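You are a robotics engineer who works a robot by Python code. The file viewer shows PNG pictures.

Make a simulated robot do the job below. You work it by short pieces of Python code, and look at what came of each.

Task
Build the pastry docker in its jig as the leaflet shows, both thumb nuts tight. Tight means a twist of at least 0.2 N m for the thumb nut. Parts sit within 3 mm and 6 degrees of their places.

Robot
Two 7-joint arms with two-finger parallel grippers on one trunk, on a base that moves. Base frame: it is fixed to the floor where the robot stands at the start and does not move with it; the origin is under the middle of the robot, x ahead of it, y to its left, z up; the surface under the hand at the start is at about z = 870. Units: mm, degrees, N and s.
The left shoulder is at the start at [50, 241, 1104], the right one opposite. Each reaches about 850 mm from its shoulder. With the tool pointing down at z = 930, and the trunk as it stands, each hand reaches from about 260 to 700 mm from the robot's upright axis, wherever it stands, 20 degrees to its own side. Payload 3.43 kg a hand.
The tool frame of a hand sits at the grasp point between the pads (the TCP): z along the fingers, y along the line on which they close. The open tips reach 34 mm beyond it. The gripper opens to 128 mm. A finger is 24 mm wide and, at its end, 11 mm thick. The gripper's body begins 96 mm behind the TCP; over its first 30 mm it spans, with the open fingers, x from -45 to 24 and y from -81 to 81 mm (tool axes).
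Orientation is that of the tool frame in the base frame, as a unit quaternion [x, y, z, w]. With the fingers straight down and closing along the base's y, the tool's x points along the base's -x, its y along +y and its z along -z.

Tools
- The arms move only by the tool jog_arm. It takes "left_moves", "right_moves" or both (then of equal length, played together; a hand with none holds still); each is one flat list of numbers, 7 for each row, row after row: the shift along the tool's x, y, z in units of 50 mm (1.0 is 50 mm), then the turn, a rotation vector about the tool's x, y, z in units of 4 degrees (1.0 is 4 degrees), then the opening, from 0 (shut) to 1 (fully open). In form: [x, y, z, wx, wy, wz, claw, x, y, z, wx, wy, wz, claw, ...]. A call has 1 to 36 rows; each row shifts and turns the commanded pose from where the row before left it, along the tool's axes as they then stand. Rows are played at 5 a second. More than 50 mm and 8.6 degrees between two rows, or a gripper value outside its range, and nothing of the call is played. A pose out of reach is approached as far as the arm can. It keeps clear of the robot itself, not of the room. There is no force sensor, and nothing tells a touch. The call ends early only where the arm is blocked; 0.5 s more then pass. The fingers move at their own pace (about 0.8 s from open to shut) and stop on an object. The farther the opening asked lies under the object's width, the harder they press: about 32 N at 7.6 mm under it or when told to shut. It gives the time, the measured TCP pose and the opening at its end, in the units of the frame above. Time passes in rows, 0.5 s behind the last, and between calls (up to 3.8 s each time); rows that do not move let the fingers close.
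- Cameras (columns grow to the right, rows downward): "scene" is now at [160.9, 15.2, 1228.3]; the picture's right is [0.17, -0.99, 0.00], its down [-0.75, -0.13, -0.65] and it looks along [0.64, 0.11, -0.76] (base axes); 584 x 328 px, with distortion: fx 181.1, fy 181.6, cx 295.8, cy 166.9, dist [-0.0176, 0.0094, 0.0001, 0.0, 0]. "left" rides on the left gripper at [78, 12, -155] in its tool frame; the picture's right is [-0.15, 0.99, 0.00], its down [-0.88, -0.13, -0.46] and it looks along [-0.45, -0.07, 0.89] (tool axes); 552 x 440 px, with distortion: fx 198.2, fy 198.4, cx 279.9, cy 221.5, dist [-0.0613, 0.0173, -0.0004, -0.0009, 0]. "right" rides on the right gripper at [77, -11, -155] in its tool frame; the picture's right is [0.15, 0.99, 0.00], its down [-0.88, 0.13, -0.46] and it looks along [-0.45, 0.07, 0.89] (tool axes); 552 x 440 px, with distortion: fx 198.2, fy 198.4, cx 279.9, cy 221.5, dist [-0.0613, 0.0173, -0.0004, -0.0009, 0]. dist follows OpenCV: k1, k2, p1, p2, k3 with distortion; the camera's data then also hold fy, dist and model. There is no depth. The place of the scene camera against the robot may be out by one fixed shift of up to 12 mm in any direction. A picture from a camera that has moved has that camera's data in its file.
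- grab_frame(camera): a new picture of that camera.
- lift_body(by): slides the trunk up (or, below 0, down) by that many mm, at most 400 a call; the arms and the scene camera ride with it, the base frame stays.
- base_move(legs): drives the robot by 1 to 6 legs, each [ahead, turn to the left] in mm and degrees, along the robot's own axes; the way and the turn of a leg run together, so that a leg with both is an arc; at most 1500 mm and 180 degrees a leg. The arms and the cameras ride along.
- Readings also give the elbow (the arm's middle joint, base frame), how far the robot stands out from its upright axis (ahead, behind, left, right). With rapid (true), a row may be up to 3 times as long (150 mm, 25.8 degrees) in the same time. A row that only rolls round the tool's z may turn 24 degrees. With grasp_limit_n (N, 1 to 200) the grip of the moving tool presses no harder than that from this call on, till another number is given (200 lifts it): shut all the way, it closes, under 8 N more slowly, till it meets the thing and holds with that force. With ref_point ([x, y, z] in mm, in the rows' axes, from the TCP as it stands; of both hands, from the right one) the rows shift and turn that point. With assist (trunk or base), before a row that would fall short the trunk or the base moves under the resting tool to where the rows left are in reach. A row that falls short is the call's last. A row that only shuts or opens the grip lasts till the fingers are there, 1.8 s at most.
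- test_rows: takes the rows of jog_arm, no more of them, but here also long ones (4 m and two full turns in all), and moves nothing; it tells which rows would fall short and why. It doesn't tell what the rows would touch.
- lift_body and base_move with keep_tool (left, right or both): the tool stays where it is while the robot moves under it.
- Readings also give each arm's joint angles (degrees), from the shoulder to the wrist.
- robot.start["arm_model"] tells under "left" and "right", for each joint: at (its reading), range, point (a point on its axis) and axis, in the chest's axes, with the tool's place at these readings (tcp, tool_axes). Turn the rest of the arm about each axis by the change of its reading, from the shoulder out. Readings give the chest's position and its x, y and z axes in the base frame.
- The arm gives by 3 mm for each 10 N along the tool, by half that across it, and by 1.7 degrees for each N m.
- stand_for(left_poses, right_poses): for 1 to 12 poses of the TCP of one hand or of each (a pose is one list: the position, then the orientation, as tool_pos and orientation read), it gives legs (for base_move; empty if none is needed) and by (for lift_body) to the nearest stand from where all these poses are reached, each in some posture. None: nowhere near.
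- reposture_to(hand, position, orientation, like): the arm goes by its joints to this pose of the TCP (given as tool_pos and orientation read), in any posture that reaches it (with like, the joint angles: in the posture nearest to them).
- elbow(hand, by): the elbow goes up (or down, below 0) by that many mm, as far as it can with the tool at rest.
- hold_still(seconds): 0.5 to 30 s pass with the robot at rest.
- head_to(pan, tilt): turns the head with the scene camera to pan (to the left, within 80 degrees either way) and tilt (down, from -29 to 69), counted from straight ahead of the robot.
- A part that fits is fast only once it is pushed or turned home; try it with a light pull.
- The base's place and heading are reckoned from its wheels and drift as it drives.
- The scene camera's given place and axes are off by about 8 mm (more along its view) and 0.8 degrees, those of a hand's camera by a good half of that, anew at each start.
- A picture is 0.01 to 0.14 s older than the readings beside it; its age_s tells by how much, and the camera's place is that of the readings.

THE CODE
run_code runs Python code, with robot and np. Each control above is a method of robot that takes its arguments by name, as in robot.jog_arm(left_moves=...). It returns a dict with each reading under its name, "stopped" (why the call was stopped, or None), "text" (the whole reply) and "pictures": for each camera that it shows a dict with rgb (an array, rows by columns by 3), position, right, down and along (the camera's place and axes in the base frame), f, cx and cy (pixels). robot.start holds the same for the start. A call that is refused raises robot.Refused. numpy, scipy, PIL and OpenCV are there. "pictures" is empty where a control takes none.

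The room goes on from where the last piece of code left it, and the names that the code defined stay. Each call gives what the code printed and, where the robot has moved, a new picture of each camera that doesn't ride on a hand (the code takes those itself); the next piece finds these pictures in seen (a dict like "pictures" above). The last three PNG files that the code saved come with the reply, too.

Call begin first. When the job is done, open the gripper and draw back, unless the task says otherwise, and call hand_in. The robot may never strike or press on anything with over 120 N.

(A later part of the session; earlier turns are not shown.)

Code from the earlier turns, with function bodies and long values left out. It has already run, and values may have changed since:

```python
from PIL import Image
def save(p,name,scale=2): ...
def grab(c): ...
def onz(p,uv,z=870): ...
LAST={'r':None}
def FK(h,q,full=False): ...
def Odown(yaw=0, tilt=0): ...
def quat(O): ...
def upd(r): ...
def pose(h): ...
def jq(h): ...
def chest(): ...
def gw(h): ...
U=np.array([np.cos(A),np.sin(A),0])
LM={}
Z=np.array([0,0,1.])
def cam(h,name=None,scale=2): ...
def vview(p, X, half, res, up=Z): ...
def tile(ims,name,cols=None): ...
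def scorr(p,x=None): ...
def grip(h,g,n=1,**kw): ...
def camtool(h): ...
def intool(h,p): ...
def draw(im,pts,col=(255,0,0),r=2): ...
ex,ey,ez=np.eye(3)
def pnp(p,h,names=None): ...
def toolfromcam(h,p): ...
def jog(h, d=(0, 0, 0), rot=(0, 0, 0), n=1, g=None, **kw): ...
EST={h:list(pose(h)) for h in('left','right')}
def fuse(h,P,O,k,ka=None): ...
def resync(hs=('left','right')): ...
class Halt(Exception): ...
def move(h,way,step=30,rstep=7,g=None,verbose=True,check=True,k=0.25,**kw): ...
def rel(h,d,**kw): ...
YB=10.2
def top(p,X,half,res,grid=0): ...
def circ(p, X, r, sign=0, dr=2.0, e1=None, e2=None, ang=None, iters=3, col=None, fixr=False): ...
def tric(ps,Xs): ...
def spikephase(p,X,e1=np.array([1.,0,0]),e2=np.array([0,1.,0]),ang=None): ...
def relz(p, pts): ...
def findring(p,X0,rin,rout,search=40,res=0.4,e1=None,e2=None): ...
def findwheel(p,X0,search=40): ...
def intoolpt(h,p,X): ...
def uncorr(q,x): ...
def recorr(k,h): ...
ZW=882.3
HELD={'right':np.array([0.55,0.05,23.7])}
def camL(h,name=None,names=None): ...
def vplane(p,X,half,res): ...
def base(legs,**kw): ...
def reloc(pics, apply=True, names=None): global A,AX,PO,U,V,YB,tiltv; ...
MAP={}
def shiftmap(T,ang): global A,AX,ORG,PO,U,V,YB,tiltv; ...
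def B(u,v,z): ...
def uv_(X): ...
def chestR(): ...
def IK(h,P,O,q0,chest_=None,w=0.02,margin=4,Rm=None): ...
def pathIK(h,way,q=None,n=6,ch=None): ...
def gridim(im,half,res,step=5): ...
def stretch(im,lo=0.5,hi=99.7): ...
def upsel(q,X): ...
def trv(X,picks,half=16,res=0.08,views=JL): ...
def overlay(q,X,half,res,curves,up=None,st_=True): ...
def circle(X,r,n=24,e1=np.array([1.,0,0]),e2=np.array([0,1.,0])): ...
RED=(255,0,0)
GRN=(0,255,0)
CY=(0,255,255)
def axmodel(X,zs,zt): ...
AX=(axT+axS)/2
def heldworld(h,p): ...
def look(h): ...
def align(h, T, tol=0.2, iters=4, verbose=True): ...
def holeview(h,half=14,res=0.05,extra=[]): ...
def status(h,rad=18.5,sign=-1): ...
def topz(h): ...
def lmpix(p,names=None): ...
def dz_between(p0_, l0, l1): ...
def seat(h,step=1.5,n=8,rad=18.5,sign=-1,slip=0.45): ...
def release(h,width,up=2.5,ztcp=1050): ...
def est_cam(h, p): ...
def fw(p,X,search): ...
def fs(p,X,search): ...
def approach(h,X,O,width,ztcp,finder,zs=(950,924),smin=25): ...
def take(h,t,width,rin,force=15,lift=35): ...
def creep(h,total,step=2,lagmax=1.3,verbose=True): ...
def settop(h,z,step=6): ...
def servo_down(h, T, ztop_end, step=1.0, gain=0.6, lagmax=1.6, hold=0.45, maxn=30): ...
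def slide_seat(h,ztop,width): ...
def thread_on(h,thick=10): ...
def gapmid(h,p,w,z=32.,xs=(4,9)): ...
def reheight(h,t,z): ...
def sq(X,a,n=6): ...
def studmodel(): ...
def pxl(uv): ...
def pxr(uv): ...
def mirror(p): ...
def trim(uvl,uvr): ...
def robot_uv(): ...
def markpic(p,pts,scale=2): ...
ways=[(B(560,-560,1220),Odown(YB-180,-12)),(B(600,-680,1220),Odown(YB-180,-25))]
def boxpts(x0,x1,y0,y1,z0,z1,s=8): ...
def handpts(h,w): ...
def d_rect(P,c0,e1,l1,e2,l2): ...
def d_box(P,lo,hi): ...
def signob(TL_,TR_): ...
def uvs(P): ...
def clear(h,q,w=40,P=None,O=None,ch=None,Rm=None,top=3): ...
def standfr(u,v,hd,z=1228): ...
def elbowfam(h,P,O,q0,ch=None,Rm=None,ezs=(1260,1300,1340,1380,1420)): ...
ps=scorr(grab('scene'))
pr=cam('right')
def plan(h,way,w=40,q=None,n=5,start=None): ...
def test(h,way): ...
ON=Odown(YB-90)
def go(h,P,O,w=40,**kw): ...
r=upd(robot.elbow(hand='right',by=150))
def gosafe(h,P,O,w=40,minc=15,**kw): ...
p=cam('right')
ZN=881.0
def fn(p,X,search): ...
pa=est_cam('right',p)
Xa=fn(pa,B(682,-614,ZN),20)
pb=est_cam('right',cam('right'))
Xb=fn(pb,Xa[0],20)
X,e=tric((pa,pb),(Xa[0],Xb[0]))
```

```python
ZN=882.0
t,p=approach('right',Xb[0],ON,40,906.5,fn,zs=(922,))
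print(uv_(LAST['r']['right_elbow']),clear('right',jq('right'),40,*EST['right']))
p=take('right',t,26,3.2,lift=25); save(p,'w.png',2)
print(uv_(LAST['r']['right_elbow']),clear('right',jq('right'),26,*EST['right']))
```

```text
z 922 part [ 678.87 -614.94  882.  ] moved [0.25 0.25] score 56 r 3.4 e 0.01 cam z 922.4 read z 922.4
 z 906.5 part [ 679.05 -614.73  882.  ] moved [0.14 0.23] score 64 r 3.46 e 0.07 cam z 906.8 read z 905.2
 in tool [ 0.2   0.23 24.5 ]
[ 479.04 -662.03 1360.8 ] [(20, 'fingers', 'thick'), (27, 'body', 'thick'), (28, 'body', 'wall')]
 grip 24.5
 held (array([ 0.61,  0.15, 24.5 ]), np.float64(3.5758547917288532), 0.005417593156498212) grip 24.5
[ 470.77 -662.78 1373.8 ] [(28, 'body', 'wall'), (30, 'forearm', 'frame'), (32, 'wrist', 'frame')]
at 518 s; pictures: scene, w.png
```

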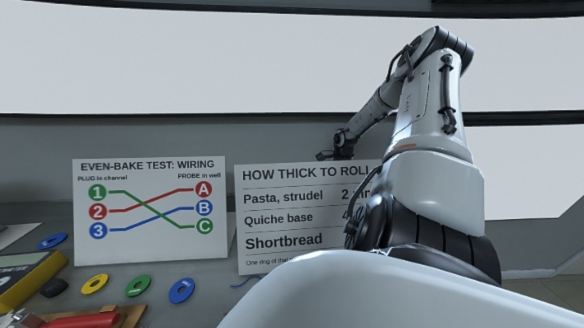

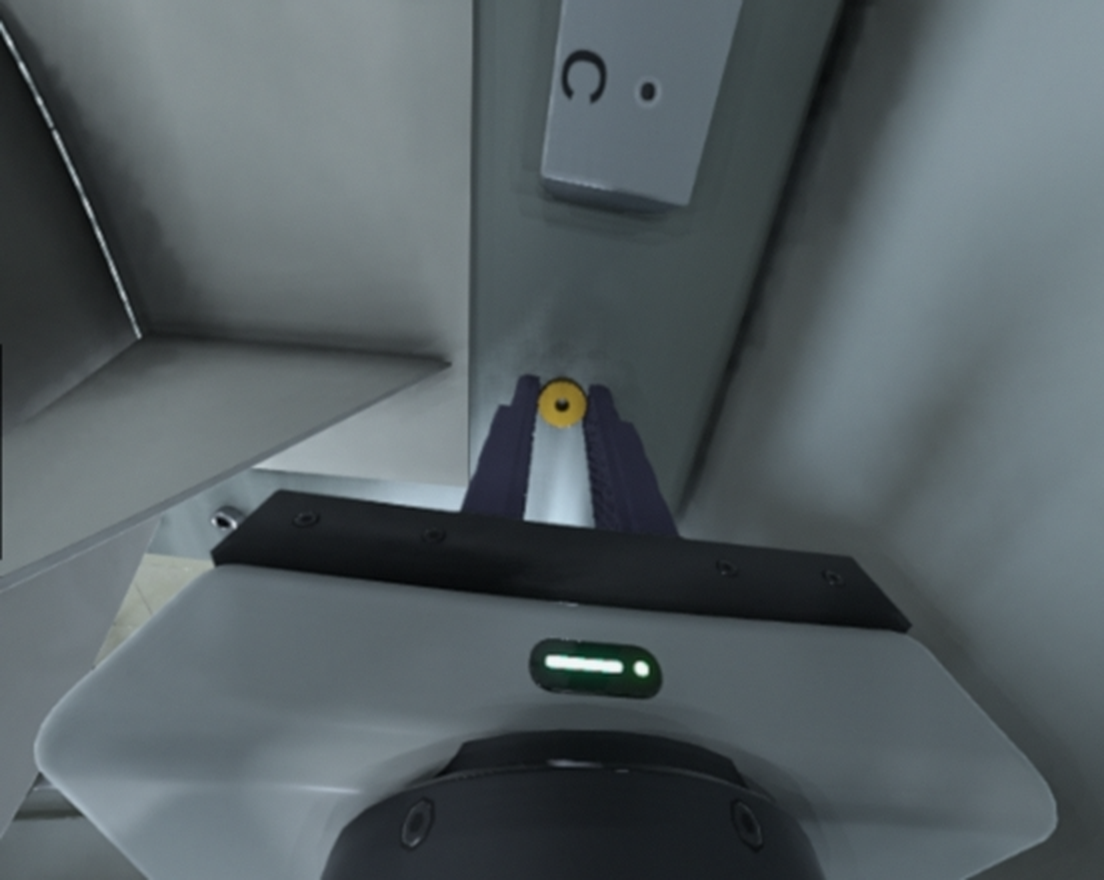

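```python
for P in [B(680,-690,932),B(672,-735,935),B(655,-770,937),B(640,-830,950)]: gosafe('right',P,ON,26,step=12)
print(test('right',[(B(640,-830,1050),ON),(B(635,-830,1170),ON),(B(620,-720,1215),ON),(B(520,-560,1215),ON)]))
for P in [B(640,-830,1050),B(635,-830,1170)]: gosafe('right',P,ON,26,step=18)
```

```text
right at [ 790.2 -548.7  932. ] err [-0.84  0.04  0.  ] ang [0.0, 0.0, -0.06] grip 24.5 q [ 23.1 123.3 -89.1  84.3 -35.1  44.9 -86.6] cz 1228.0 t 519.8
   uv [ 679.8 -690.   932. ] elbow [ 455. -689. 1367.] [(28, 'body', 'wall'), (30, 'forearm', 'frame'), (35, 'wrist', 'frame')]
right at [ 792.3 -594.6  933.9] err [ 1.16 -0.15 -1.1 ] ang [0.01, -0.16, 0.1] grip 24.5 q [ 29.1 124.4 -97.3  81.1 -32.7  46.2 -94.2] cz 1228.0 t 521.0
   uv [ 672.3 -735.1  934.7] elbow [ 447. -706. 1364.] [(35, 'forearm', 'frame'), (36, 'body', 'wall'), (38, 'body', 'thick')]
right at [ 780.4 -632.   935.2] err [-0.2 -0.1 -1.8] ang [0.03, 0.57, -0.06] grip 24.5 q [  33.6  126.5 -103.7   80.3  -31.4   47.1  -99.6] cz 1228.0 t 522.1
   uv [ 654.9 -770.   936.6] elbow [ 432. -722. 1364.] [(22, 'body', 'lowwin'), (28, 'cam', 'thick'), (48, 'forearm', 'frame')]
right at [ 775.4 -691.9  951.1] err [-1.06  1.71  1.1 ] ang [0.09, -0.07, -0.06] grip 24.5 q [  40.8  129.7 -111.8   75.   -30.    50.8 -108.5] cz 1228.0 t 523.7
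   uv [ 639.8 -829.5  950.3] elbow [ 412. -741. 1365.] [(27, 'cam', 'thick'), (31, 'body', 'lowwin'), (56, 'wrist', 'lowwin')]
every row is in reach
right at [ 778.3 -694.9 1050.2] err [ 1.84 -1.29  0.2 ] ang [0.01, -0.16, -0.06] grip 24.5 q [  34.3  138.6 -101.8   73.9  -29.5   63.  -109. ] cz 1228.0 t 525.2
   uv [ 640.4 -830.4 1050. ] elbow [ 382. -733. 1408.] [(31, 'body', 'lowwin'), (32, 'body', 'frame'), (55, 'wrist', 'frame')]
right at [ 772.5 -693.2 1168.3] err [ 0.96  1.3  -1.7 ] ang [0.09, -0.07, -0.06] grip 24.5 q [  28.2  145.4  -93.5   65.8  -26.6   79.3 -111.5] cz 1228.4 t 527.1
   uv [ 635.3 -829.7 1169.6] elbow [ 363. -712. 1443.] [(36, 'body', 'frame'), (59, 'body', 'lowwin'), (59, 'wrist', 'frame')]
at 527 s; pictures: scene
```

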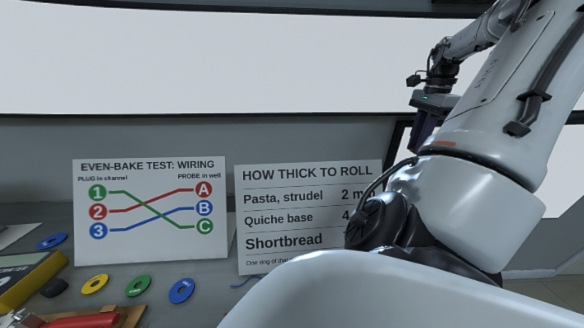

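```python
r=upd(robot.elbow(hand='right',by=-90)); print(jq('right'))
for P in [B(620,-720,1215),B(520,-560,1215)]: gosafe('right',P,ON,26,step=18)
gosafe('right',B(450,-340,1190),Odown(YB-90,-5),26,step=20)
u,v,hd=robot_uv(); base([[0,float(18-hd)]]); print(robot_uv(),uv_(EST['left'][0]),uv_(EST['right'][0]),jq('right'))
robot.head_to(pan=15,tilt=45); ps=scorr(grab('scene')); pl=cam('left'); reloc([ps],False); reloc([pl],False); reloc([ps,pl])
Pt=B(380,-400,1150); Ot=Odown(YB-110)
q,e,ea=IK('right',Pt,Ot,np.array([120,50,-95,110,-65,100,0.])); print(q,e)
for s_ in np.linspace(0,1,7):
    qq=jq('right')*(1-s_)+q*s_; P,O=FK('right',qq); print(uv_(chestR()@P+chest()).round(),clear('right',qq,26,top=1))
```

```text
[ 57.9 142.3 -71.8  65.9 -66.1  97.6 -94.3]
right at [ 739.  -586.6 1214.7] err [ 1.7   2.29 -0.3 ] ang [0.0, 0.0, -0.06] grip 24.5 q [ 50.2 146.  -59.5  81.7 -58.6  99.  -76.5] cz 1228.0 t 530.4
   uv [ 620.5 -719.5 1214.9] elbow [ 332. -770. 1393.] [(42, 'fingers', 'thick'), (49, 'body', 'frame'), (74, 'forearm', 'frame')]
right at [ 610.5 -449.9 1215.8] err [-0.05 -0.77  0.8 ] ang [0.0, 0.0, -0.06] grip 24.5 q [ 59.1 141.5 -39.4 114.4 -54.9 104.6 -35.1] cz 1231.8 t 533.1
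   uv [ 520.  -560.2 1215.2] elbow [ 340. -785. 1364.] [(52, 'fingers', 'thick'), (147, 'body', 'frame'), (161, 'wrist', 'frame')]
right at [ 502.7 -243.7 1191.1] err [0.  1.3 1.1] ang [0.01, 0.38, -0.19] grip 24.5 q [ 17.7 130.8  -0.1 120.3 -45.8  82.   -1. ] cz 1227.6 t 535.9
   uv [ 450.1 -339.7 1190.3] elbow [ 431. -662. 1427.] [(87, 'fingers', 'thick'), (148, 'fingers', 'wiring'), (151, 'body', 'thick')]
base [78.6, -458.1, 28.3] [438.0, 280.0, 557.0, 549.0] t 538.5
(np.float64(-5.131337056439587), np.float64(-474.6350375325461), np.float64(18.100471047894892)) [ 259.69 -105.57 1200.52] [ 397.03 -728.75 1190.16] [ 17.9 130.7  -0.3 120.4 -46.   82.   -1.1]
reloc 4 [-1.18  1.32  0.01] rms px 0.11
reloc 11 [ 0.24  2.66 -0.02] rms px 0.21
reloc 15 [ 0.14  2.58 -0.02] rms px 0.24
[119.08  20.91 -95.16  99.04 -62.4   91.22  25.21] 0.0032242245224878142
[ 398. -732. 1189.] [(151, 'fingers', 'thick')]
[ 415. -732. 1169.] [(125, 'fingers', 'thick')]
[ 432. -682. 1147.] [(95, 'fingers', 'thick')]
[ 437. -597. 1142.] [(80, 'body', 'thick')]
[ 420. -506. 1149.] [(87, 'body', 'thick')]
[ 391. -436. 1152.] [(121, 'body', 'thick')]
[ 380. -400. 1150.] [(128, 'fingers', 'thick')]
at 540 s; pictures: scene
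```

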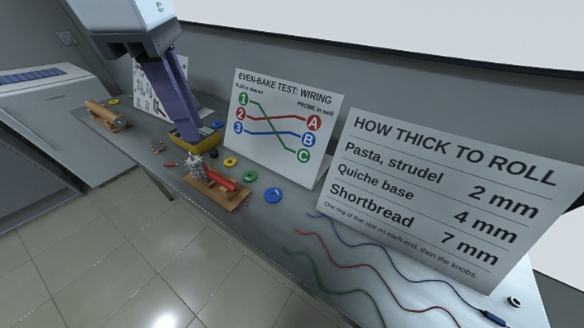

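```python
move('left',[(B(230,30,1190),Odown(YB+130,0))])
def repost(h,Pt,Ot,like,w=30,minc=60):
    q,e,ea=IK(h,Pt,Ot,np.array(like,float)); cs=[]
    for s_ in np.linspace(0,1,9):
        qq=jq(h)*(1-s_)+q*s_; P,O=FK(h,qq); cs.append((clear(h,qq,w,top=1)[0],uv_(chestR()@P+chest()).round().tolist()))
    print(q.round(),round(e,1),min(cs),'lowest',min(c[1][2] for c in cs))
    if e>1 or min(cs)[0][0]<minc: raise Halt('reposture')
    r=upd(robot.reposture_to(hand=h,position=list(map(float,Pt)),orientation=quat(Ot),like=list(map(float,q)))); resync([h]); print(jq(h),uv_(EST[h][0]),gw(h))
repost('right',B(370,-560,1190),Odown(YB-120),[125,45,-95,115,-60,100,10])
MAP['nutA']=B(320,-215,ZN)
ways=[(B(330,-300,1050),Odown(YB-100)),(B(320,-215,960),ON)]
plan('right',ways,26); move('right',ways); p=cam('right'); save(p,'w.png',2)
```

```text
left at [ 219.8   82.2 1190.4] err [-0.96 -0.66  0.4 ] ang [-0.25, -0.03, -0.16] grip 28.2 q [124.9  72.9 -95.6 100.3 -73.7 115.2 -37.5] cz 1231.8 t 542.0
[129.  50. -96. 118. -56.  99.  28.] 0.0 ((134, 'fingers', 'thick'), [393.0, -698.0, 1160.0]) lowest 1159.0
Traceback (most recent call last):
  File "code88", line 10, in <module>
    repost('right',B(370,-560,1190),Odown(YB-120),[125,45,-95,115,-60,100,10])
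    ~~~~~~^^^^^^^^^^^^^^^^^^^^^^^^^^^^^^^^^^^^^^^^^^^^^^^^^^^^^^^^^^^^^^^^^^^^
  File "code88", line 9, in repost
    r=upd(robot.reposture_to(hand=h,position=list(map(float,Pt)),orientation=quat(Ot),like=list(map(float,q)))); resync([h]); print(jq(h),uv_(EST[h][0]),gw(h))
          ~~~~~~~~~~~~~~~~~~^^^^^^^^^^^^^^^^^^^^^^^^^^^^^^^^^^^^^^^^^^^^^^^^^^^^^^^^^^^^^^^^^^^^^^^^^^^^^^^^^^
Refused: it found no way there; nothing moved
at 542 s; pictures: scene
```

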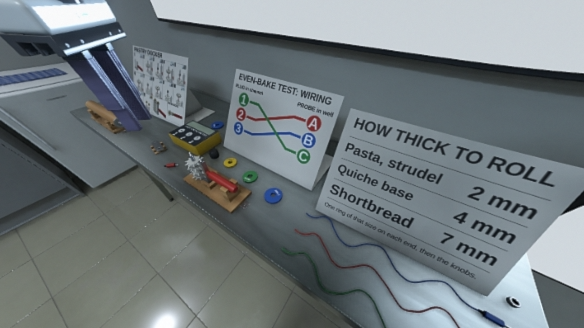

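```python
r=upd(robot.elbow(hand='right',by=-90)); print(jq('right'),uv_(r['right_elbow']))
for P,O,like in [(B(380,-690,1170),EST['right'][1],[125,70,-95,120,-65,100,0]),(B(380,-500,1150),Odown(YB-120,-5),[120,35,-95,110,-65,95,10]),(B(380,-400,1150),Odown(YB-110),[120,20,-95,100,-62,91,25])]:
    try: repost('right',P,O,like); break
    except robot.Refused as e: print('refused',e)
```

```text
[ 10.6 108.9  19.8 120.4 -58.1 100.   12.9] [ 199.69 -969.23 1337.6 ]
[131.  78. -94. 127. -63. 108.  30.] 0.0 ((143, 'fingers', 'thick'), [380.0, -699.0, 1157.0]) lowest 1156.0
refused it found no way there; nothing moved
[123.  43. -96. 118. -64.  89.  33.] 0.0 ((113, 'fingers', 'thick'), [409.0, -663.0, 1148.0]) lowest 1147.0
refused it found no way there; nothing moved
[119.  21. -96.  99. -62.  91.  25.] 0.0 ((90, 'body', 'thick'), [426.0, -571.0, 1149.0]) lowest 1146.0
refused it found no way there; nothing moved
at 543 s; pictures: scene
```

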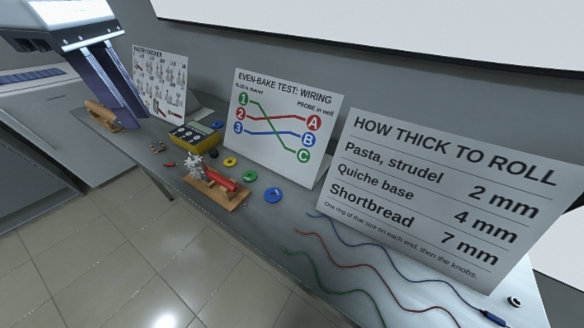

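```python
O=Odown(YB-150)
ways=[(B(330,-560,1060),O),(B(325,-470,960),O),(B(325,-470,906),O)]
plan('right',ways,26); print(test('right',ways))
ways2=[(B(330,-300,1050),Odown(YB-100)),(B(320,-215,960),ON)]
print(test('right',ways2))
```

```text
[ 330. -560. 1060.] q [-26. 145.  38. 136. -55.  56.  54.] err 0.0 elbow [ 289. -813. 1454.] (139, 'fingers', 'thick')
[ 325. -470.  960.] q [-64. 145.  59. 131. -84.  61.  77.] err 27.0 elbow [ 394. -774. 1333.] (90, 'fingers', 'thick')
[ 325. -470.  906.] q [-64. 145.  48. 132. -91.  52.  78.] err 46.6 elbow [ 394. -776. 1330.] (76, 'fingers', 'thick')
right hand would fall short: row 2, 3 (row 2: joint 1, 2 at its end (1 is at the shoulder); short by 32.0 mm and 0.0 degrees; another posture of the arm reaches the last pose; with assist the robot looks for a place from which the rows are in reach)
right hand would fall short: row 1, 2 (row 1: joint 1, 2 at its end (1 is at the shoulder); short by 167.0 mm and 14.0 degrees; another posture of the arm reaches the last pose; with assist the robot looks for a place from which the rows are in reach)
at 543 s; pictures: scene
```

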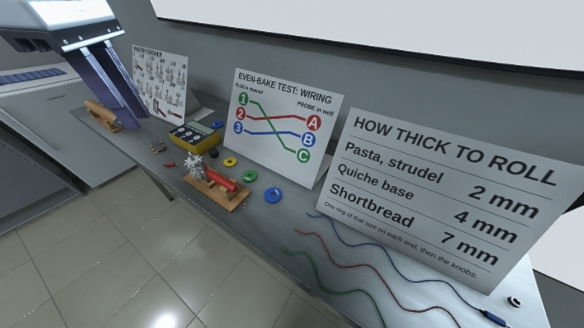

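```python
O=EST['right'][1]; O=Odown(YB-140)
go('right',B(420,-1000,1130),O,26,step=20)
for i in range(3):
    r=upd(robot.elbow(hand='right',by=float(np.clip(1225-LAST['r']['right_elbow'][2],-120,120)))); print(jq('right'),uv_(r['right_elbow']))
    if abs(r['right_elbow'][2]-1225)<15: break
print(test('right',[(B(420,-850,1090),O),(B(380,-600,1080),O),(B(330,-300,1050),Odown(YB-100)),(B(320,-215,960),ON)]))
```

```text
right at [ 591.1 -897.  1131.5] err [1.31 0.35 1.5 ] ang [-0.31, -0.15, 0.24] grip 24.5 q [ 46.2 116.8 -42.2  91.2 -71.7  96.4 -38.8] cz 1227.8 t 546.3
   uv [  420.3 -1000.   1130.4] elbow [ 123. -990. 1327.] [(232, 'cam', 'frame'), (238, 'cam', 'lowwin'), (256, 'body', 'lowwin')]
[ 86.2 105.1 -61.8  91.2 -88.6 114.4 -35.5] [  150.13 -1002.49  1242.9 ]
[ 86.1 105.1 -61.7  91.2 -88.5 114.4 -35.5] [  150.13 -1002.49  1242.9 ]
[ 86.1 105.1 -61.7  91.2 -88.5 114.4 -35.5] [  150.13 -1002.49  1242.9 ]
every row is in reach
at 549 s; pictures: scene
```

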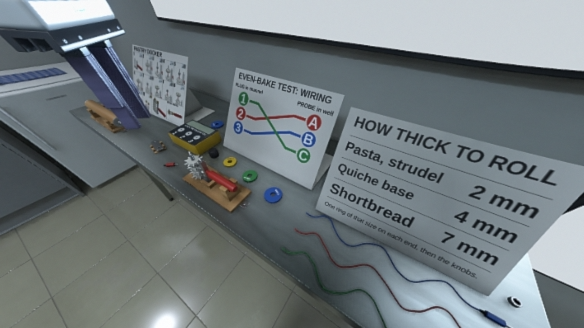

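```python
for P,O_ in [(B(410,-920,1080),O),(B(390,-780,1060),O),(B(370,-600,1060),O)]: gosafe('right',P,O_,26,step=20)
gosafe('right',B(330,-300,1050),Odown(YB-100),26); gosafe('right',B(320,-215,960),ON,26)
p=cam('right'); save(p,'w.png',2)
```

```text
right at [ 565.1 -821.9 1081. ] err [-0.71 -1.52  1.  ] ang [0.0, 0.0, 0.13] grip 24.5 q [ 75.3 109.9 -63.4 109.8 -80.9 100.4 -20.3] cz 1229.6 t 550.2
   uv [ 409.8 -920.3 1080.2] elbow [  123. -1001.  1262.] [(194, 'cam', 'thick'), (219, 'fingers', 'thick'), (241, 'cam', 'lowwin')]
right at [ 521.7 -684.8 1059.8] err [ 0.32  1.32 -0.2 ] ang [0.06, 0.15, 0.13] grip 24.5 q [ 72.1  98.3 -59.2 129.2 -79.6  98.5  10.2] cz 1229.6 t 552.3
   uv [ 390.1 -779.7 1060. ] elbow [ 188. -995. 1250.] [(126, 'fingers', 'thick'), (129, 'cam', 'thick'), (166, 'body', 'thick')]
right at [ 471.1 -512.8 1059.5] err [ 1.21 -0.31 -0.5 ] ang [0.06, 0.15, 0.13] grip 24.5 q [ 79.6  59.9 -64.  132.6 -82.1 106.   50.5] cz 1232.5 t 554.8
   uv [ 370.3 -600.1 1059.9] elbow [ 353. -886. 1208.] [(102, 'fingers', 'thick'), (137, 'body', 'thick'), (138, 'cam', 'thick')]
right at [ 378.7 -223.  1048.6] err [ 1.2   1.28 -1.4 ] ang [0.0, -0.16, -0.02] grip 24.5 q [ 92.    1.8 -82.2  91.9 -87.7  97.8  28.4] cz 1228.3 t 557.5
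   uv [ 330.4 -299.7 1049.6] elbow [ 405. -587. 1243.] [(117, 'fingers', 'thick'), (127, 'elbow', 'thick'), (147, 'body', 'thick')]
right at [ 353.3 -143.2  961.2] err [ 0.66 -0.82  1.2 ] ang [0.4, 0.12, 0.03] grip 24.5 q [ 84.9 -13.7 -90.2  70.6 -95.1  89.1  12.3] cz 1228.3 t 559.0
   uv [ 320.1 -215.2  960.3] elbow [ 365. -513. 1203.] [(100, 'fingers', 'thick'), (121, 'body', 'thick'), (124, 'fingers', 'wiring')]
at 559 s; pictures: scene, w.png
```

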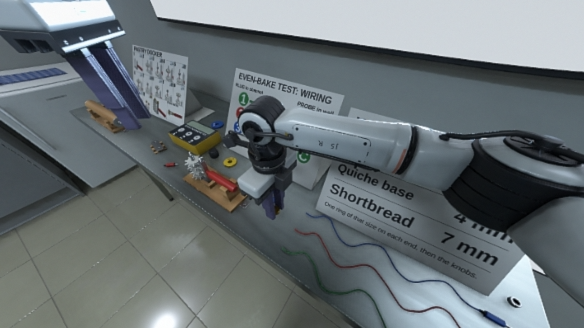

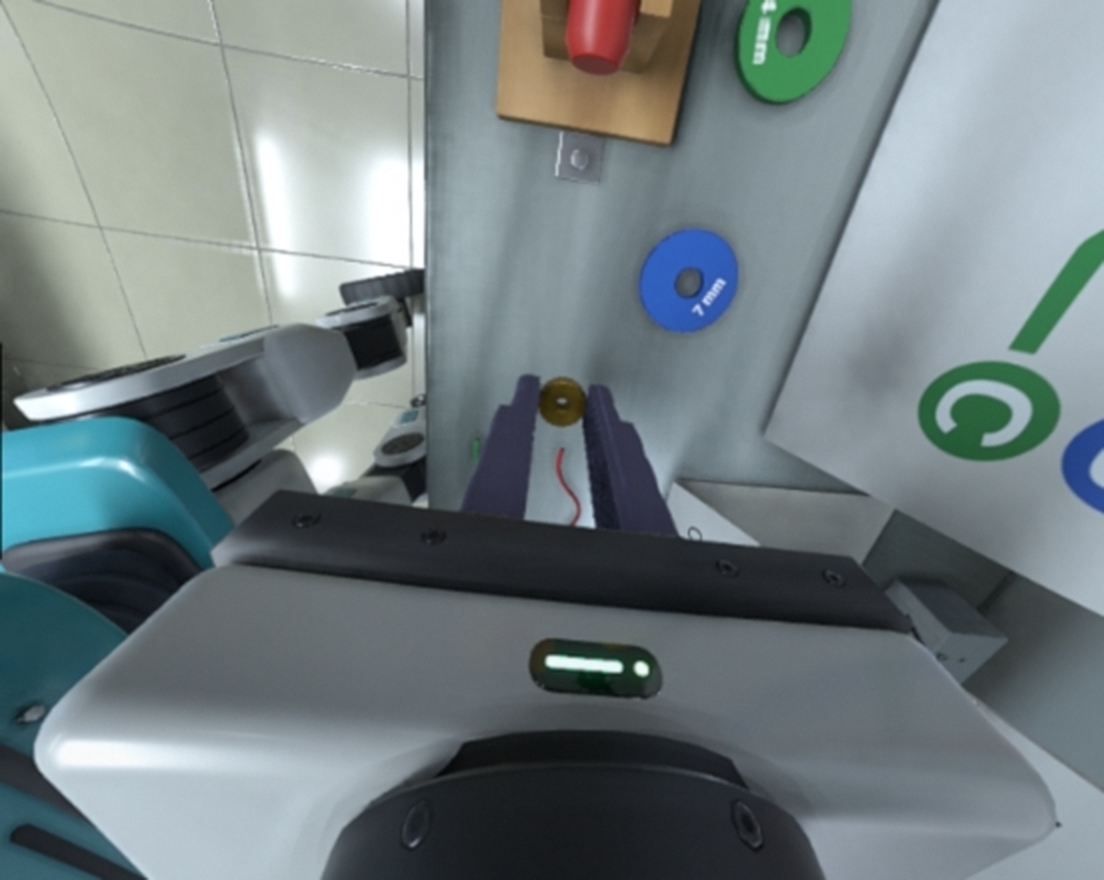

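```python
def setdown(h,ztcp,width):
    rel(h,(0,0,ztcp+8-EST[h][0][2]),step=12,verbose=False); rel(h,(0,0,-8),step=2.5,verbose=False)
    grip(h,width/128,2); rel(h,(0,0,45),step=10,verbose=False)
setdown('right',905.8,40)
p=cam('right'); f=fn(p,MAP['nutA'],15); MAP['nutA']=f[0]; print(uv_(f[0]),f[1:])
move('right',[(B(340,-400,1040),ON)])
for yaw in (0,-45,-90,-135):
    O=Odown(YB+yaw); print(yaw); plan('right',[(B(400,-700,1020),O),(B(456,-748,1000),O),(B(456,-748,907),O)],30)
```

```text
Traceback (most recent call last):
  File "code93", line 6, in <module>
    p=cam('right'); f=fn(p,MAP['nutA'],15); MAP['nutA']=f[0]; print(uv_(f[0]),f[1:])
                           ~~~^^^^^^^^
KeyError: 'nutA'
at 563 s; pictures: scene
```

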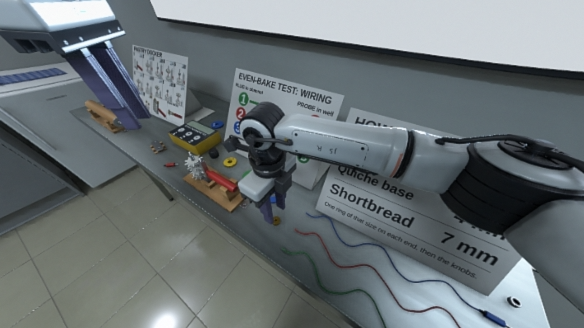

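```python
p=cam('right'); f=fn(p,B(320,-215,ZN),15); MAP['nutA']=f[0]; print(uv_(f[0]),f[1:])
move('right',[(B(340,-400,1040),ON)])
for yaw in (0,-45,-90,-135):
    O=Odown(YB+yaw); print(yaw); plan('right',[(B(400,-700,1020),O),(B(456,-748,1000),O),(B(456,-748,907),O)],30)
```

```text
[ 320.66 -215.15  882.  ] (27.055217742919922, np.float64(3.1469659166562147), 0.09311740269776458)
right at [ 405.7 -320.9 1040.2] err [0.68 0.03 0.2 ] ang [0.25, -0.06, -0.22] grip 39.5 q [ 91.6  20.4 -82.5 112.3 -85.7  96.7  20.3] cz 1228.3 t 565.4
0
[ 400. -700. 1020.] q [  85.   83.  -79.  131.  -86.   95. -114.] err 0.0 elbow [ 262. -966. 1227.] (73, 'fingers', 'thick')
[ 456. -748. 1000.] q [  83.   85.  -81.  118.  -90.   92. -129.] err 0.0 elbow [ 254. -970. 1225.] (20, 'fingers', 'thick')
[ 456. -748.  907.] q [  73.   83.  -89.  116.  -99.   77. -128.] err 0.0 elbow [ 261. -966. 1212.] (9, 'fingers', 'thick')
-45
[ 400. -700. 1020.] q [ 86.  83. -80. 131. -86.  95. -69.] err 0.0 elbow [ 262. -966. 1228.] (57, 'fingers', 'thick')
[ 456. -748. 1000.] q [ 84.  85. -82. 118. -90.  92. -84.] err 0.0 elbow [ 253. -970. 1226.] (19, 'fingers', 'thick')
[ 456. -748.  907.] q [ 74.  83. -90. 116. -99.  77. -83.] err 0.0 elbow [ 261. -966. 1212.] (0, 'body', 'thick')
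-90
[ 400. -700. 1020.] q [ 87.  83. -81. 131. -86.  95. -24.] err 0.0 elbow [ 262. -966. 1228.] (56, 'fingers', 'thick')
[ 456. -748. 1000.] q [ 84.  85. -83. 118. -90.  92. -39.] err 0.0 elbow [ 253. -970. 1226.] (24, 'fingers', 'thick')
[ 456. -748.  907.] q [ 75.  83. -90. 116. -99.  77. -38.] err 0.0 elbow [ 261. -966. 1213.] (19, 'body', 'thick')
-135
[ 400. -700. 1020.] q [ 88.  83. -82. 131. -86.  95.  21.] err 0.0 elbow [ 262. -966. 1229.] (59, 'fingers', 'thick')
[ 456. -748. 1000.] q [ 85.  85. -84. 118. -90.  92.   6.] err 0.0 elbow [ 253. -970. 1227.] (38, 'fingers', 'thick')
[ 456. -748.  907.] q [ 76.  83. -91. 116. -98.  77.   7.] err 0.0 elbow [ 261. -966. 1214.] (-2, 'cam', 'thick')
at 565 s; pictures: scene
```

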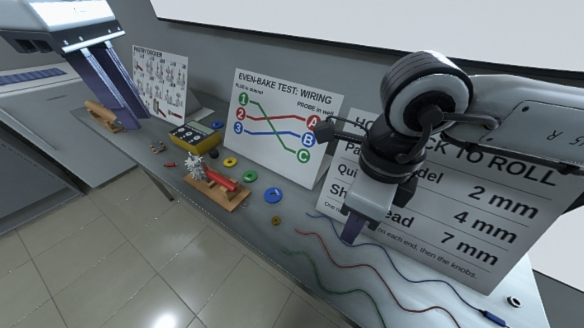

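```python
best=None
for yaw in (-90,-97,-104,-111,-118):
    O=Odown(YB+yaw); q,e,ea=IK('right',B(456,-748,907),O,np.array([75,83,-90,116,-99,77,-38-(yaw+90.)])); c=clear('right',q,30,B(456,-748,907),O,top=2); print(yaw,c)
    if best is None or c[0][0]>best[0]: best=(c[0][0],yaw)
O=Odown(YB+best[1])
gosafe('right',B(390,-700,1020),O,30,g=30/128); gosafe('right',B(440,-755,1000),O,30); gosafe('right',B(456,-748,965),O,30,step=12)
p=est_cam('right',cam('right')); f=fs(p,B(456,-748,ZW),25); print(uv_(f[0]),f[1:]); print('sign corner',uv_(onz(p,(0,0),876)))
Image.fromarray(markpic(p,[B(438,-705,876),f[0]])).save('w.png')
```

```text
-90 [(19, 'body', 'thick'), (29, 'fingers', 'thick')]
-97 [(25, 'body', 'thick'), (26, 'fingers', 'thick')]
-104 [(23, 'fingers', 'thick'), (29, 'body', 'thick')]
-111 [(20, 'fingers', 'thick'), (26, 'cam', 'thick')]
-118 [(16, 'fingers', 'thick'), (16, 'cam', 'thick')]
right at [ 506.3 -607.5 1023.8] err [-0.94 -0.12  3.8 ] ang [0.0, 0.0, 0.22] grip 29.8 q [ 83.6  83.8 -76.6 133.6 -85.6  95.6 -15.4] cz 1228.3 t 568.0
   uv [ 389.8 -700.  1021. ] elbow [ 259. -970. 1228.] [(65, 'fingers', 'thick'), (96, 'body', 'thick'), (151, 'flange', 'thick')]
right at [ 565.9 -652.   999.2] err [-0.28  0.68 -0.8 ] ang [-0.08, 0.08, 0.22] grip 29.8 q [ 79.5  87.8 -78.  121.6 -89.5  91.6 -31.5] cz 1228.3 t 569.0
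   uv [ 440.  -754.8  999.8] elbow [ 241. -979. 1228.] [(44, 'fingers', 'thick'), (57, 'body', 'thick'), (107, 'cam', 'thick')]
right at [ 580.2 -643.7  965.7] err [-0.49 -0.74  0.7 ] ang [-0.16, -0.0, 0.22] grip 29.8 q [ 75.8  84.5 -80.4 118.1 -93.4  86.8 -31.6] cz 1228.3 t 570.3
   uv [ 455.8 -748.2  965.2] elbow [ 254. -973. 1218.] [(31, 'fingers', 'thick'), (31, 'body', 'thick'), (76, 'cam', 'thick')]
[ 456.23 -749.22  882.3 ] (69.02742004394531, np.float64(5.416085732091148), 0.07140577111044429)
sign corner [ 193.34 -582.76  876.  ]
at 570 s; pictures: scene, w.png
```

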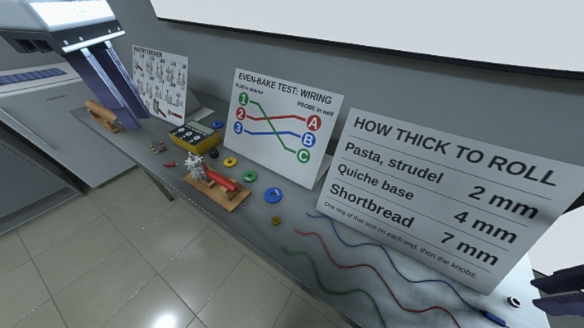

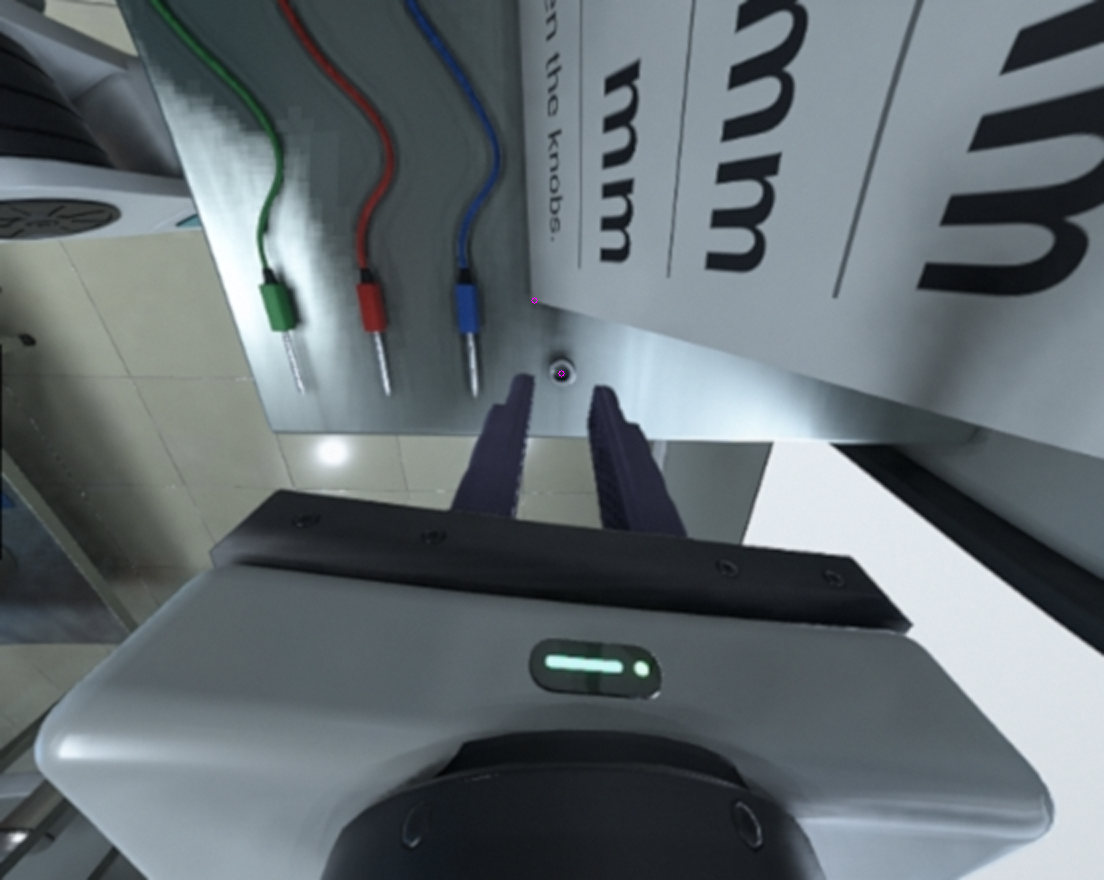

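```python
t,p=approach('right',f[0],O,30,907,fs,zs=(945,922)); i0=stretch(vview(intool('right',p),t,20,0.08,-ex)[0])
p=take('right',t,16,5.4); i1=stretch(vview(p,t,20,0.08,-ex)[0]); tile([i0,i1],'wz'); tS4=t
gosafe('right',B(440,-755,1000),O,30,step=15); gosafe('right',B(390,-700,1030),O,30); gosafe('right',B(380,-560,1100),O,30)
```

```text
z 945 part [ 456.19 -749.42  882.3 ] moved [-0.01 -0.21] score 81 r 5.27 e 0.1 cam z 946.0 read z 945.3
 z 922 part [ 456.48 -749.75  882.3 ] moved [ 0.35 -0.28] score 79 r 5.42 e 0.09 cam z 922.3 read z 923.2
 z 907 part [ 456.02 -748.26  882.3 ] moved [-0.72  1.39] score 82 r 5.41 e 0.02 cam z 907.6 read z 907.8
 in tool [ 1.43 -0.59 24.7 ]
 grip 16.6
 held (array([ 3.64,  0.78, 24.7 ]), np.float64(7.9860826659845445), 0.11828287435850537) grip 16.6
right at [ 566.8 -652.9 1000.4] err [ 0.62 -0.22  0.4 ] ang [-0.24, -0.09, -0.26] grip 16.6 q [ 76.5  87.8 -74.9 121.5 -89.7  91.7 -31. ] cz 1228.3 t 576.6
   uv [ 440.1 -755.1 1000.1] elbow [ 237. -978. 1227.] [(44, 'fingers', 'thick'), (57, 'body', 'thick'), (107, 'cam', 'thick')]
right at [ 506.7 -607.8 1031.6] err [-0.54 -0.42  1.6 ] ang [-0.08, 0.08, -0.26] grip 16.6 q [ 82.1  83.8 -73.7 133.3 -84.9  96.6 -15. ] cz 1231.4 t 577.6
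   uv [ 389.8 -700.1 1030.4] elbow [ 257. -966. 1230.] [(69, 'fingers', 'thick'), (101, 'body', 'thick'), (155, 'flange', 'thick')]
right at [ 472.7 -471.5 1102.4] err [ 0.04 -0.15  2.4 ] ang [-0.08, 0.08, -0.26] grip 16.6 q [ 97.3  51.4 -74.1 124.3 -73.7 105.   11.1] cz 1222.2 t 579.2
   uv [ 380.  -560.  1100.6] elbow [ 380. -847. 1255.] [(108, 'fingers', 'thick'), (139, 'body', 'thick'), (187, 'elbow', 'thick')]
at 579 s; pictures: scene, wz.png
```

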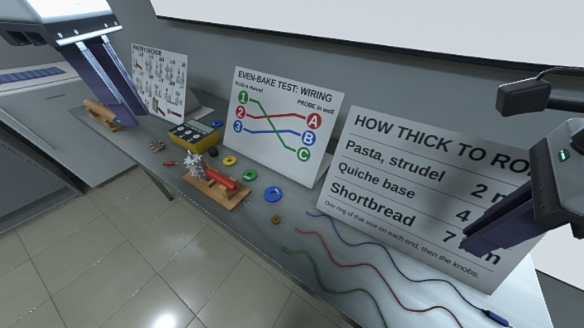

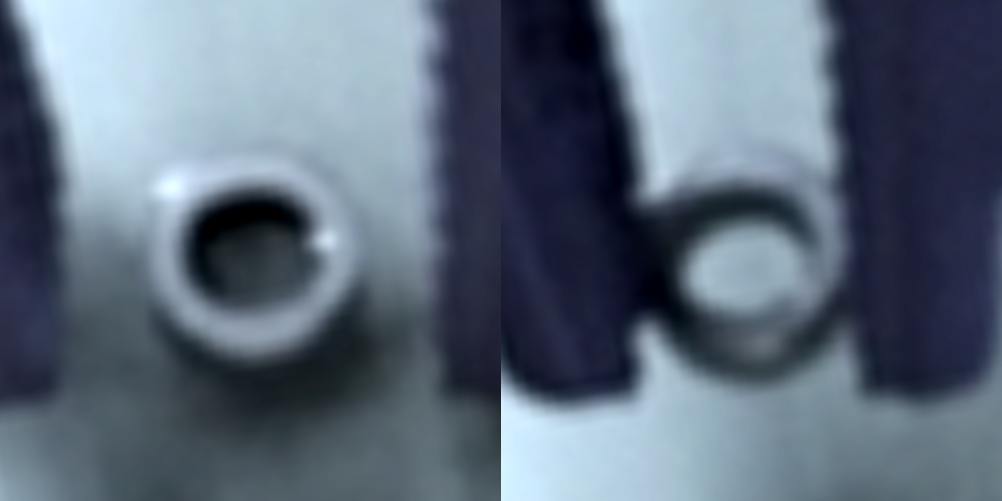

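```python
HELD['right']=np.array([0.95,0.1,25.4])
def RB(a,l,z):
    x,y,hd=LAST['r']['robot x, y, heading']; t=np.radians(hd); return np.array([x+a*np.cos(t)-l*np.sin(t),y+a*np.sin(t)+l*np.cos(t),z])
def carry(z=1180):
    hd=LAST['r']['robot x, y, heading'][2]
    move('right',[(RB(380,-210,z),Odown(hd-120))],verbose=False); move('left',[(RB(380,210,z),Odown(hd+120))],verbose=False); print(jq('left'),jq('right'))
def drive(tu,tv,thd):
    u,v,hd=robot_uv(); ang=np.degrees(np.arctan2(tv-v,tu-u)); 
    base([[0,float(ang-hd)]]); u,v,hd=robot_uv(); base([[float(np.hypot(tv-v,tu-u)),0]]); u,v,hd=robot_uv(); base([[0,float(thd-hd)]]); print(robot_uv())
def relocall():
    pics=[scorr(grab('scene')),cam('left'),cam('right')]
    reloc(pics); pics=[cam('left'),cam('right')]
    return pics
carry(); drive(-70,45,0)
robot.head_to(pan=5,tilt=48); ps=scorr(grab('scene')); Image.fromarray(markpic(ps,LM.values())).save('w.png')
pics=relocall(); print(robot_uv())
```

```text
[125.9  48.7 -97.9 109.8 -61.5 100.2   2.4] [116.2  48.5 -85.8 109.7 -65.2 105.8   5.1]
base [73.2, -458.1, 107.4] [452.0, 280.0, 525.0, 523.0] t 586.3
base [-78.3, 28.6, 107.8] [452.0, 280.0, 525.0, 523.0] t 589.4
base [-81.6, 32.1, 9.9] [452.0, 280.0, 525.0, 523.0] t 593.9
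(np.float64(-76.57041956855701), np.float64(33.47079172121384), np.float64(-0.2784889738775025))
reloc 20 [ 2.17 -7.96  0.1 ] rms px 0.35
(np.float64(-77.388331984757), np.float64(42.58505838450163), np.float64(-0.3745653031658982))
at 595 s; pictures: scene, w.png
```

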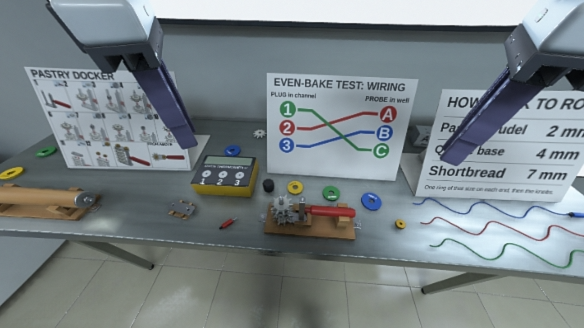

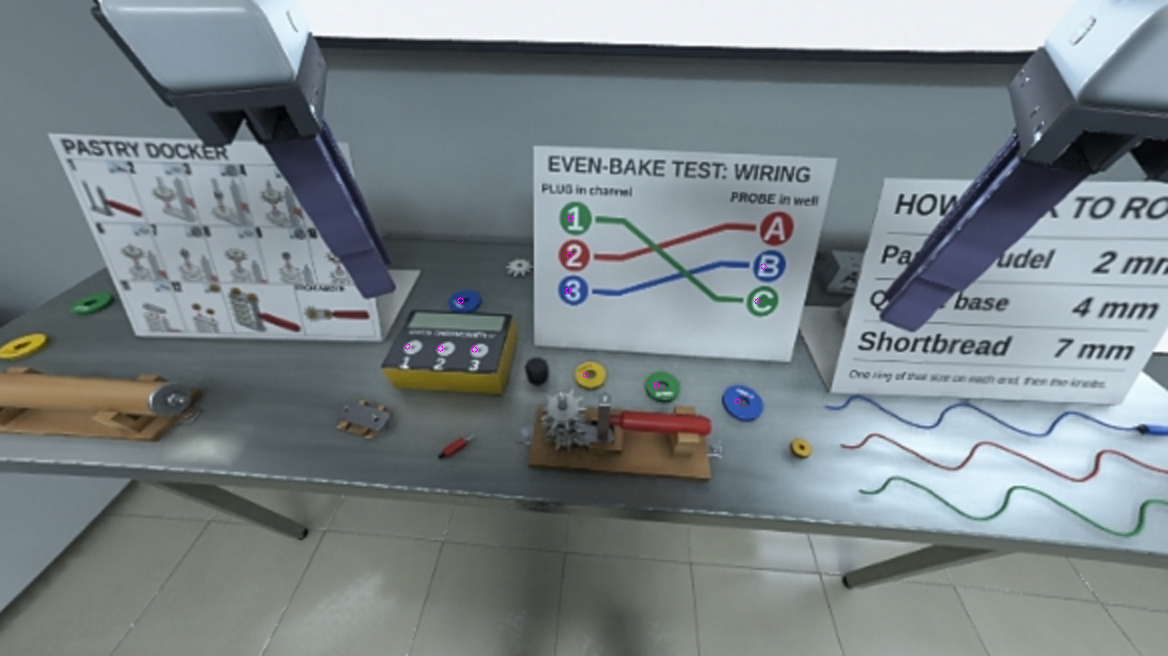

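```python
upd(robot.lift_body(by=-75)); resync()
OI=Odown(YB-90+1.1); OL=Odown(YB+90+1.1)
move('left',[(B(315,260,1080),Odown(YB+90,-20)),(B(315,175,1020),Odown(YB+90,-45))],g=0.6)
move('right',[(B(325,0,1050),OI)])
qr=look('right'); ql=look('left'); print(qr['n'],ql['n']); reloc([qr['raw'],ql['raw']],False)
Xh,O=heldworld('right',qr)
def stackmodel(n=9):
    X=np.array([AX[0],AX[1],0]); out=[]
    for k in range(n): out.append((circle(X+Z*(898+10*k),18.5 if k%2==0 else 8.3,36),GRN if k%2==0 else RED))
    return out
tile([overlay(ql,Xh,18,0.05,[(circle(Xh,5.5),RED),(circle(Xh,8.3,36),GRN),(circle(Xh-Z*10,8.3,36),CY)],up=Z),overlay(ql,AX-Z*45,65,0.18,stackmodel(7)[-1:]+studmodel(),up=Z)],'wz')
f=circ(ql,AX-Z*33.5,18.5,-1,ang=np.r_[20:160:5]+YB); print(f)
```

```text
left at [ 279.5  233.3 1020.4] err [-1.38  0.92  0.4 ] ang [-0.1, 0.18, -0.08] grip 76.3 q [ 99.6  67.9 -94.  118.1 -52.8  59.2 -47.7] cz 1149.9 t 599.0
right at [ 322.9   60.7 1049.6] err [ 0.97 -1.27 -0.4 ] ang [0.09, -0.07, -0.18] grip 16.6 q [107.7  20.2 -86.3  98.8 -72.   96.9 -11.1] cz 1151.8 t 600.6
3 4
reloc 7 [-1.55  0.17  0.12] rms px 0.47
(array([288.39, 164.22, 958.  ]), np.float64(18.026662157390344), 0.19451856257337014)
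at 601 s; pictures: scene, wz.png
```

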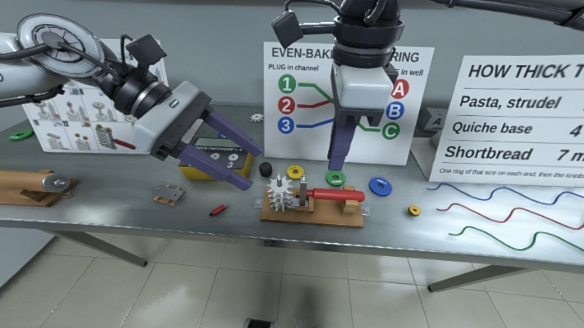

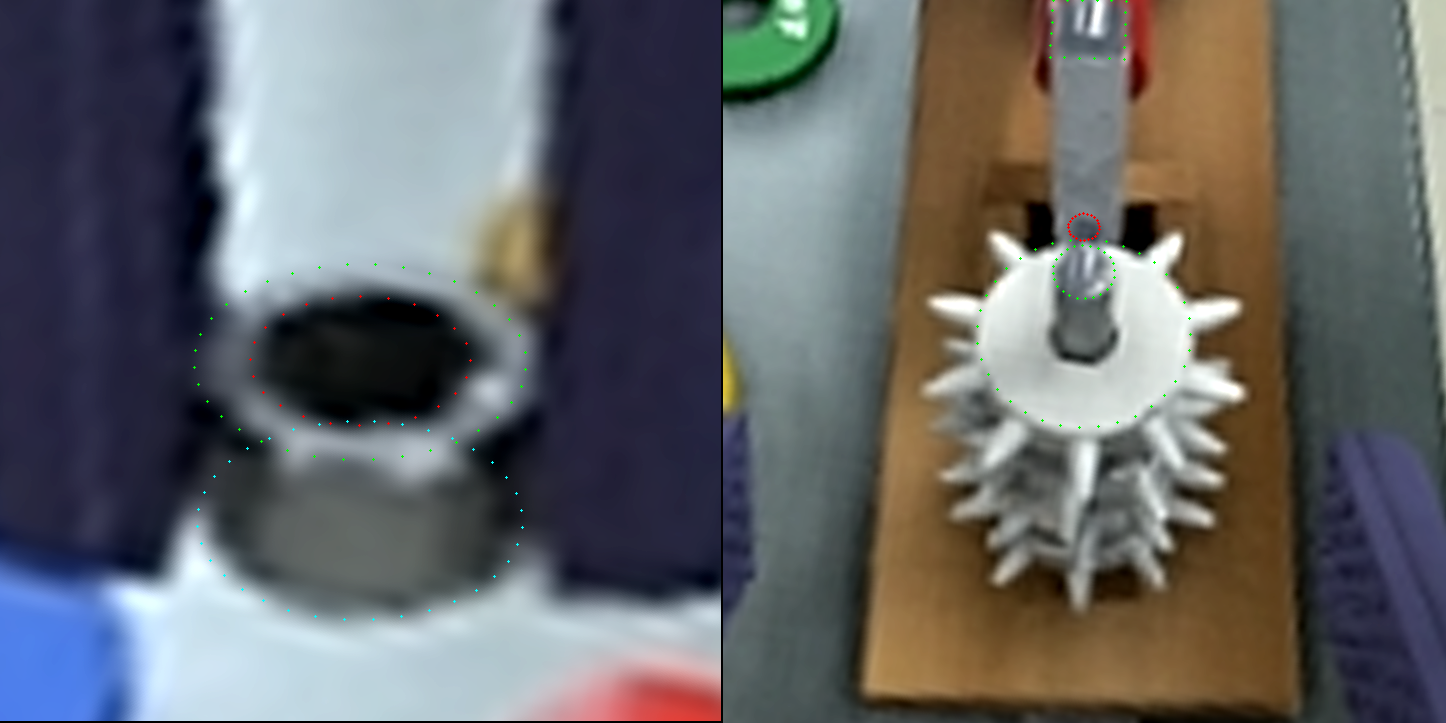

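```python
move('left',[(B(330,330,1100),Odown(YB+120))])
move('right',[(AX+[0,0,65],OI)])
i0=thread_on('right')
def seat2(h,ztop,width):
    # press 2.5 mm past the expected seat, report the true height, release
    settop(h,ztop+3,4); 
    for zz in (ztop+1,ztop-1,ztop-2.5):
        settop(h,zz,2); q=look(h); zt=heldworld(h,q)[0][2]; print('  cmd',zz,'top',zt.round(1),'n',q['n'],'grip',gw(h))
        if zt-zz>3: break
    release(h,width,up=max(0,zt-zz-0.5))
    q=look(h); return stretch(vview(q,AX-Z*30,45,0.15,U)[0])
i1=seat2('right',967.5,28); tile([i0,i1],'wz')
```

```text
left at [ 268.   386.9 1097.8] err [ 0.01 -0.67 -2.2 ] ang [0.26, 0.01, -0.18] grip 76.3 q [122.1  58.6 -96.6 106.1 -68.1 105.3 -10.4] cz 1154.4 t 603.2
right at [ 290.9  161.6 1056.1] err [ 2.06 -1.01 -0.4 ] ang [-0.03, 0.32, -0.18] grip 16.6 q [108.4   1.8 -85.8  85.1 -71.8  96.   -6.3] cz 1154.4 t 604.5
 align n 5 err [-2.17 -1.04] raw [-1.57 -0.51] z 1004.92 lean [-0.27  0.23]
 align n 5 err [ 1.1  -0.25] raw [2.69 0.15] z 1005.71 lean [-0.18  0.27]
  top 992.7 cmd 993.0 lag 0.0 err [ 0.85 -0.51] n 4
  top 992.6 cmd 992.7 lag 0.2 err [-0.24 -0.75] n 4
  top 992.5 cmd 992.4 lag 0.4 err [-0.13 -0.75] n 4
  top 991.4 cmd 991.4 lag 0.3 err [0.82 0.32] n 4
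  top 991.3 cmd 991.1 lag 0.5 err [-0.32  0.23] n 4
  top 989.6 cmd 990.1 lag -0.2 err [0.86 0.23] n 4
  top 989.9 cmd 989.8 lag 0.4 err [0.31 0.32] n 4
  top 988.7 cmd 988.8 lag 0.2 err [-0.6   0.07] n 4
  top 987.7 cmd 988.5 lag -0.5 err [ 0.15 -0.1 ] n 4
  top 986.5 cmd 987.5 lag -0.7 err [-0.06 -0.08] n 4
  top 986.5 cmd 986.5 lag 0.3 err [ 0.   -0.06] n 4
  top 985.3 cmd 985.5 lag 0.1 err [-0.07 -0.04] n 4
  top 984.3 cmd 984.5 lag 0.1 err [-0.05 -0.08] n 4
  top 982.6 cmd 983.5 lag -0.6 err [-0.16  0.  ] n 4
  top 981.5 cmd 982.5 lag -0.7 err [-0.16 -0.  ] n 4
  cmd 968.5 top 969.1 n 3 grip 16.5
  cmd 966.5 top 968.1 n 3 grip 16.5
  cmd 965.0 top 968.0 n 3 grip 16.5
at 620 s; pictures: scene, wz.png
```

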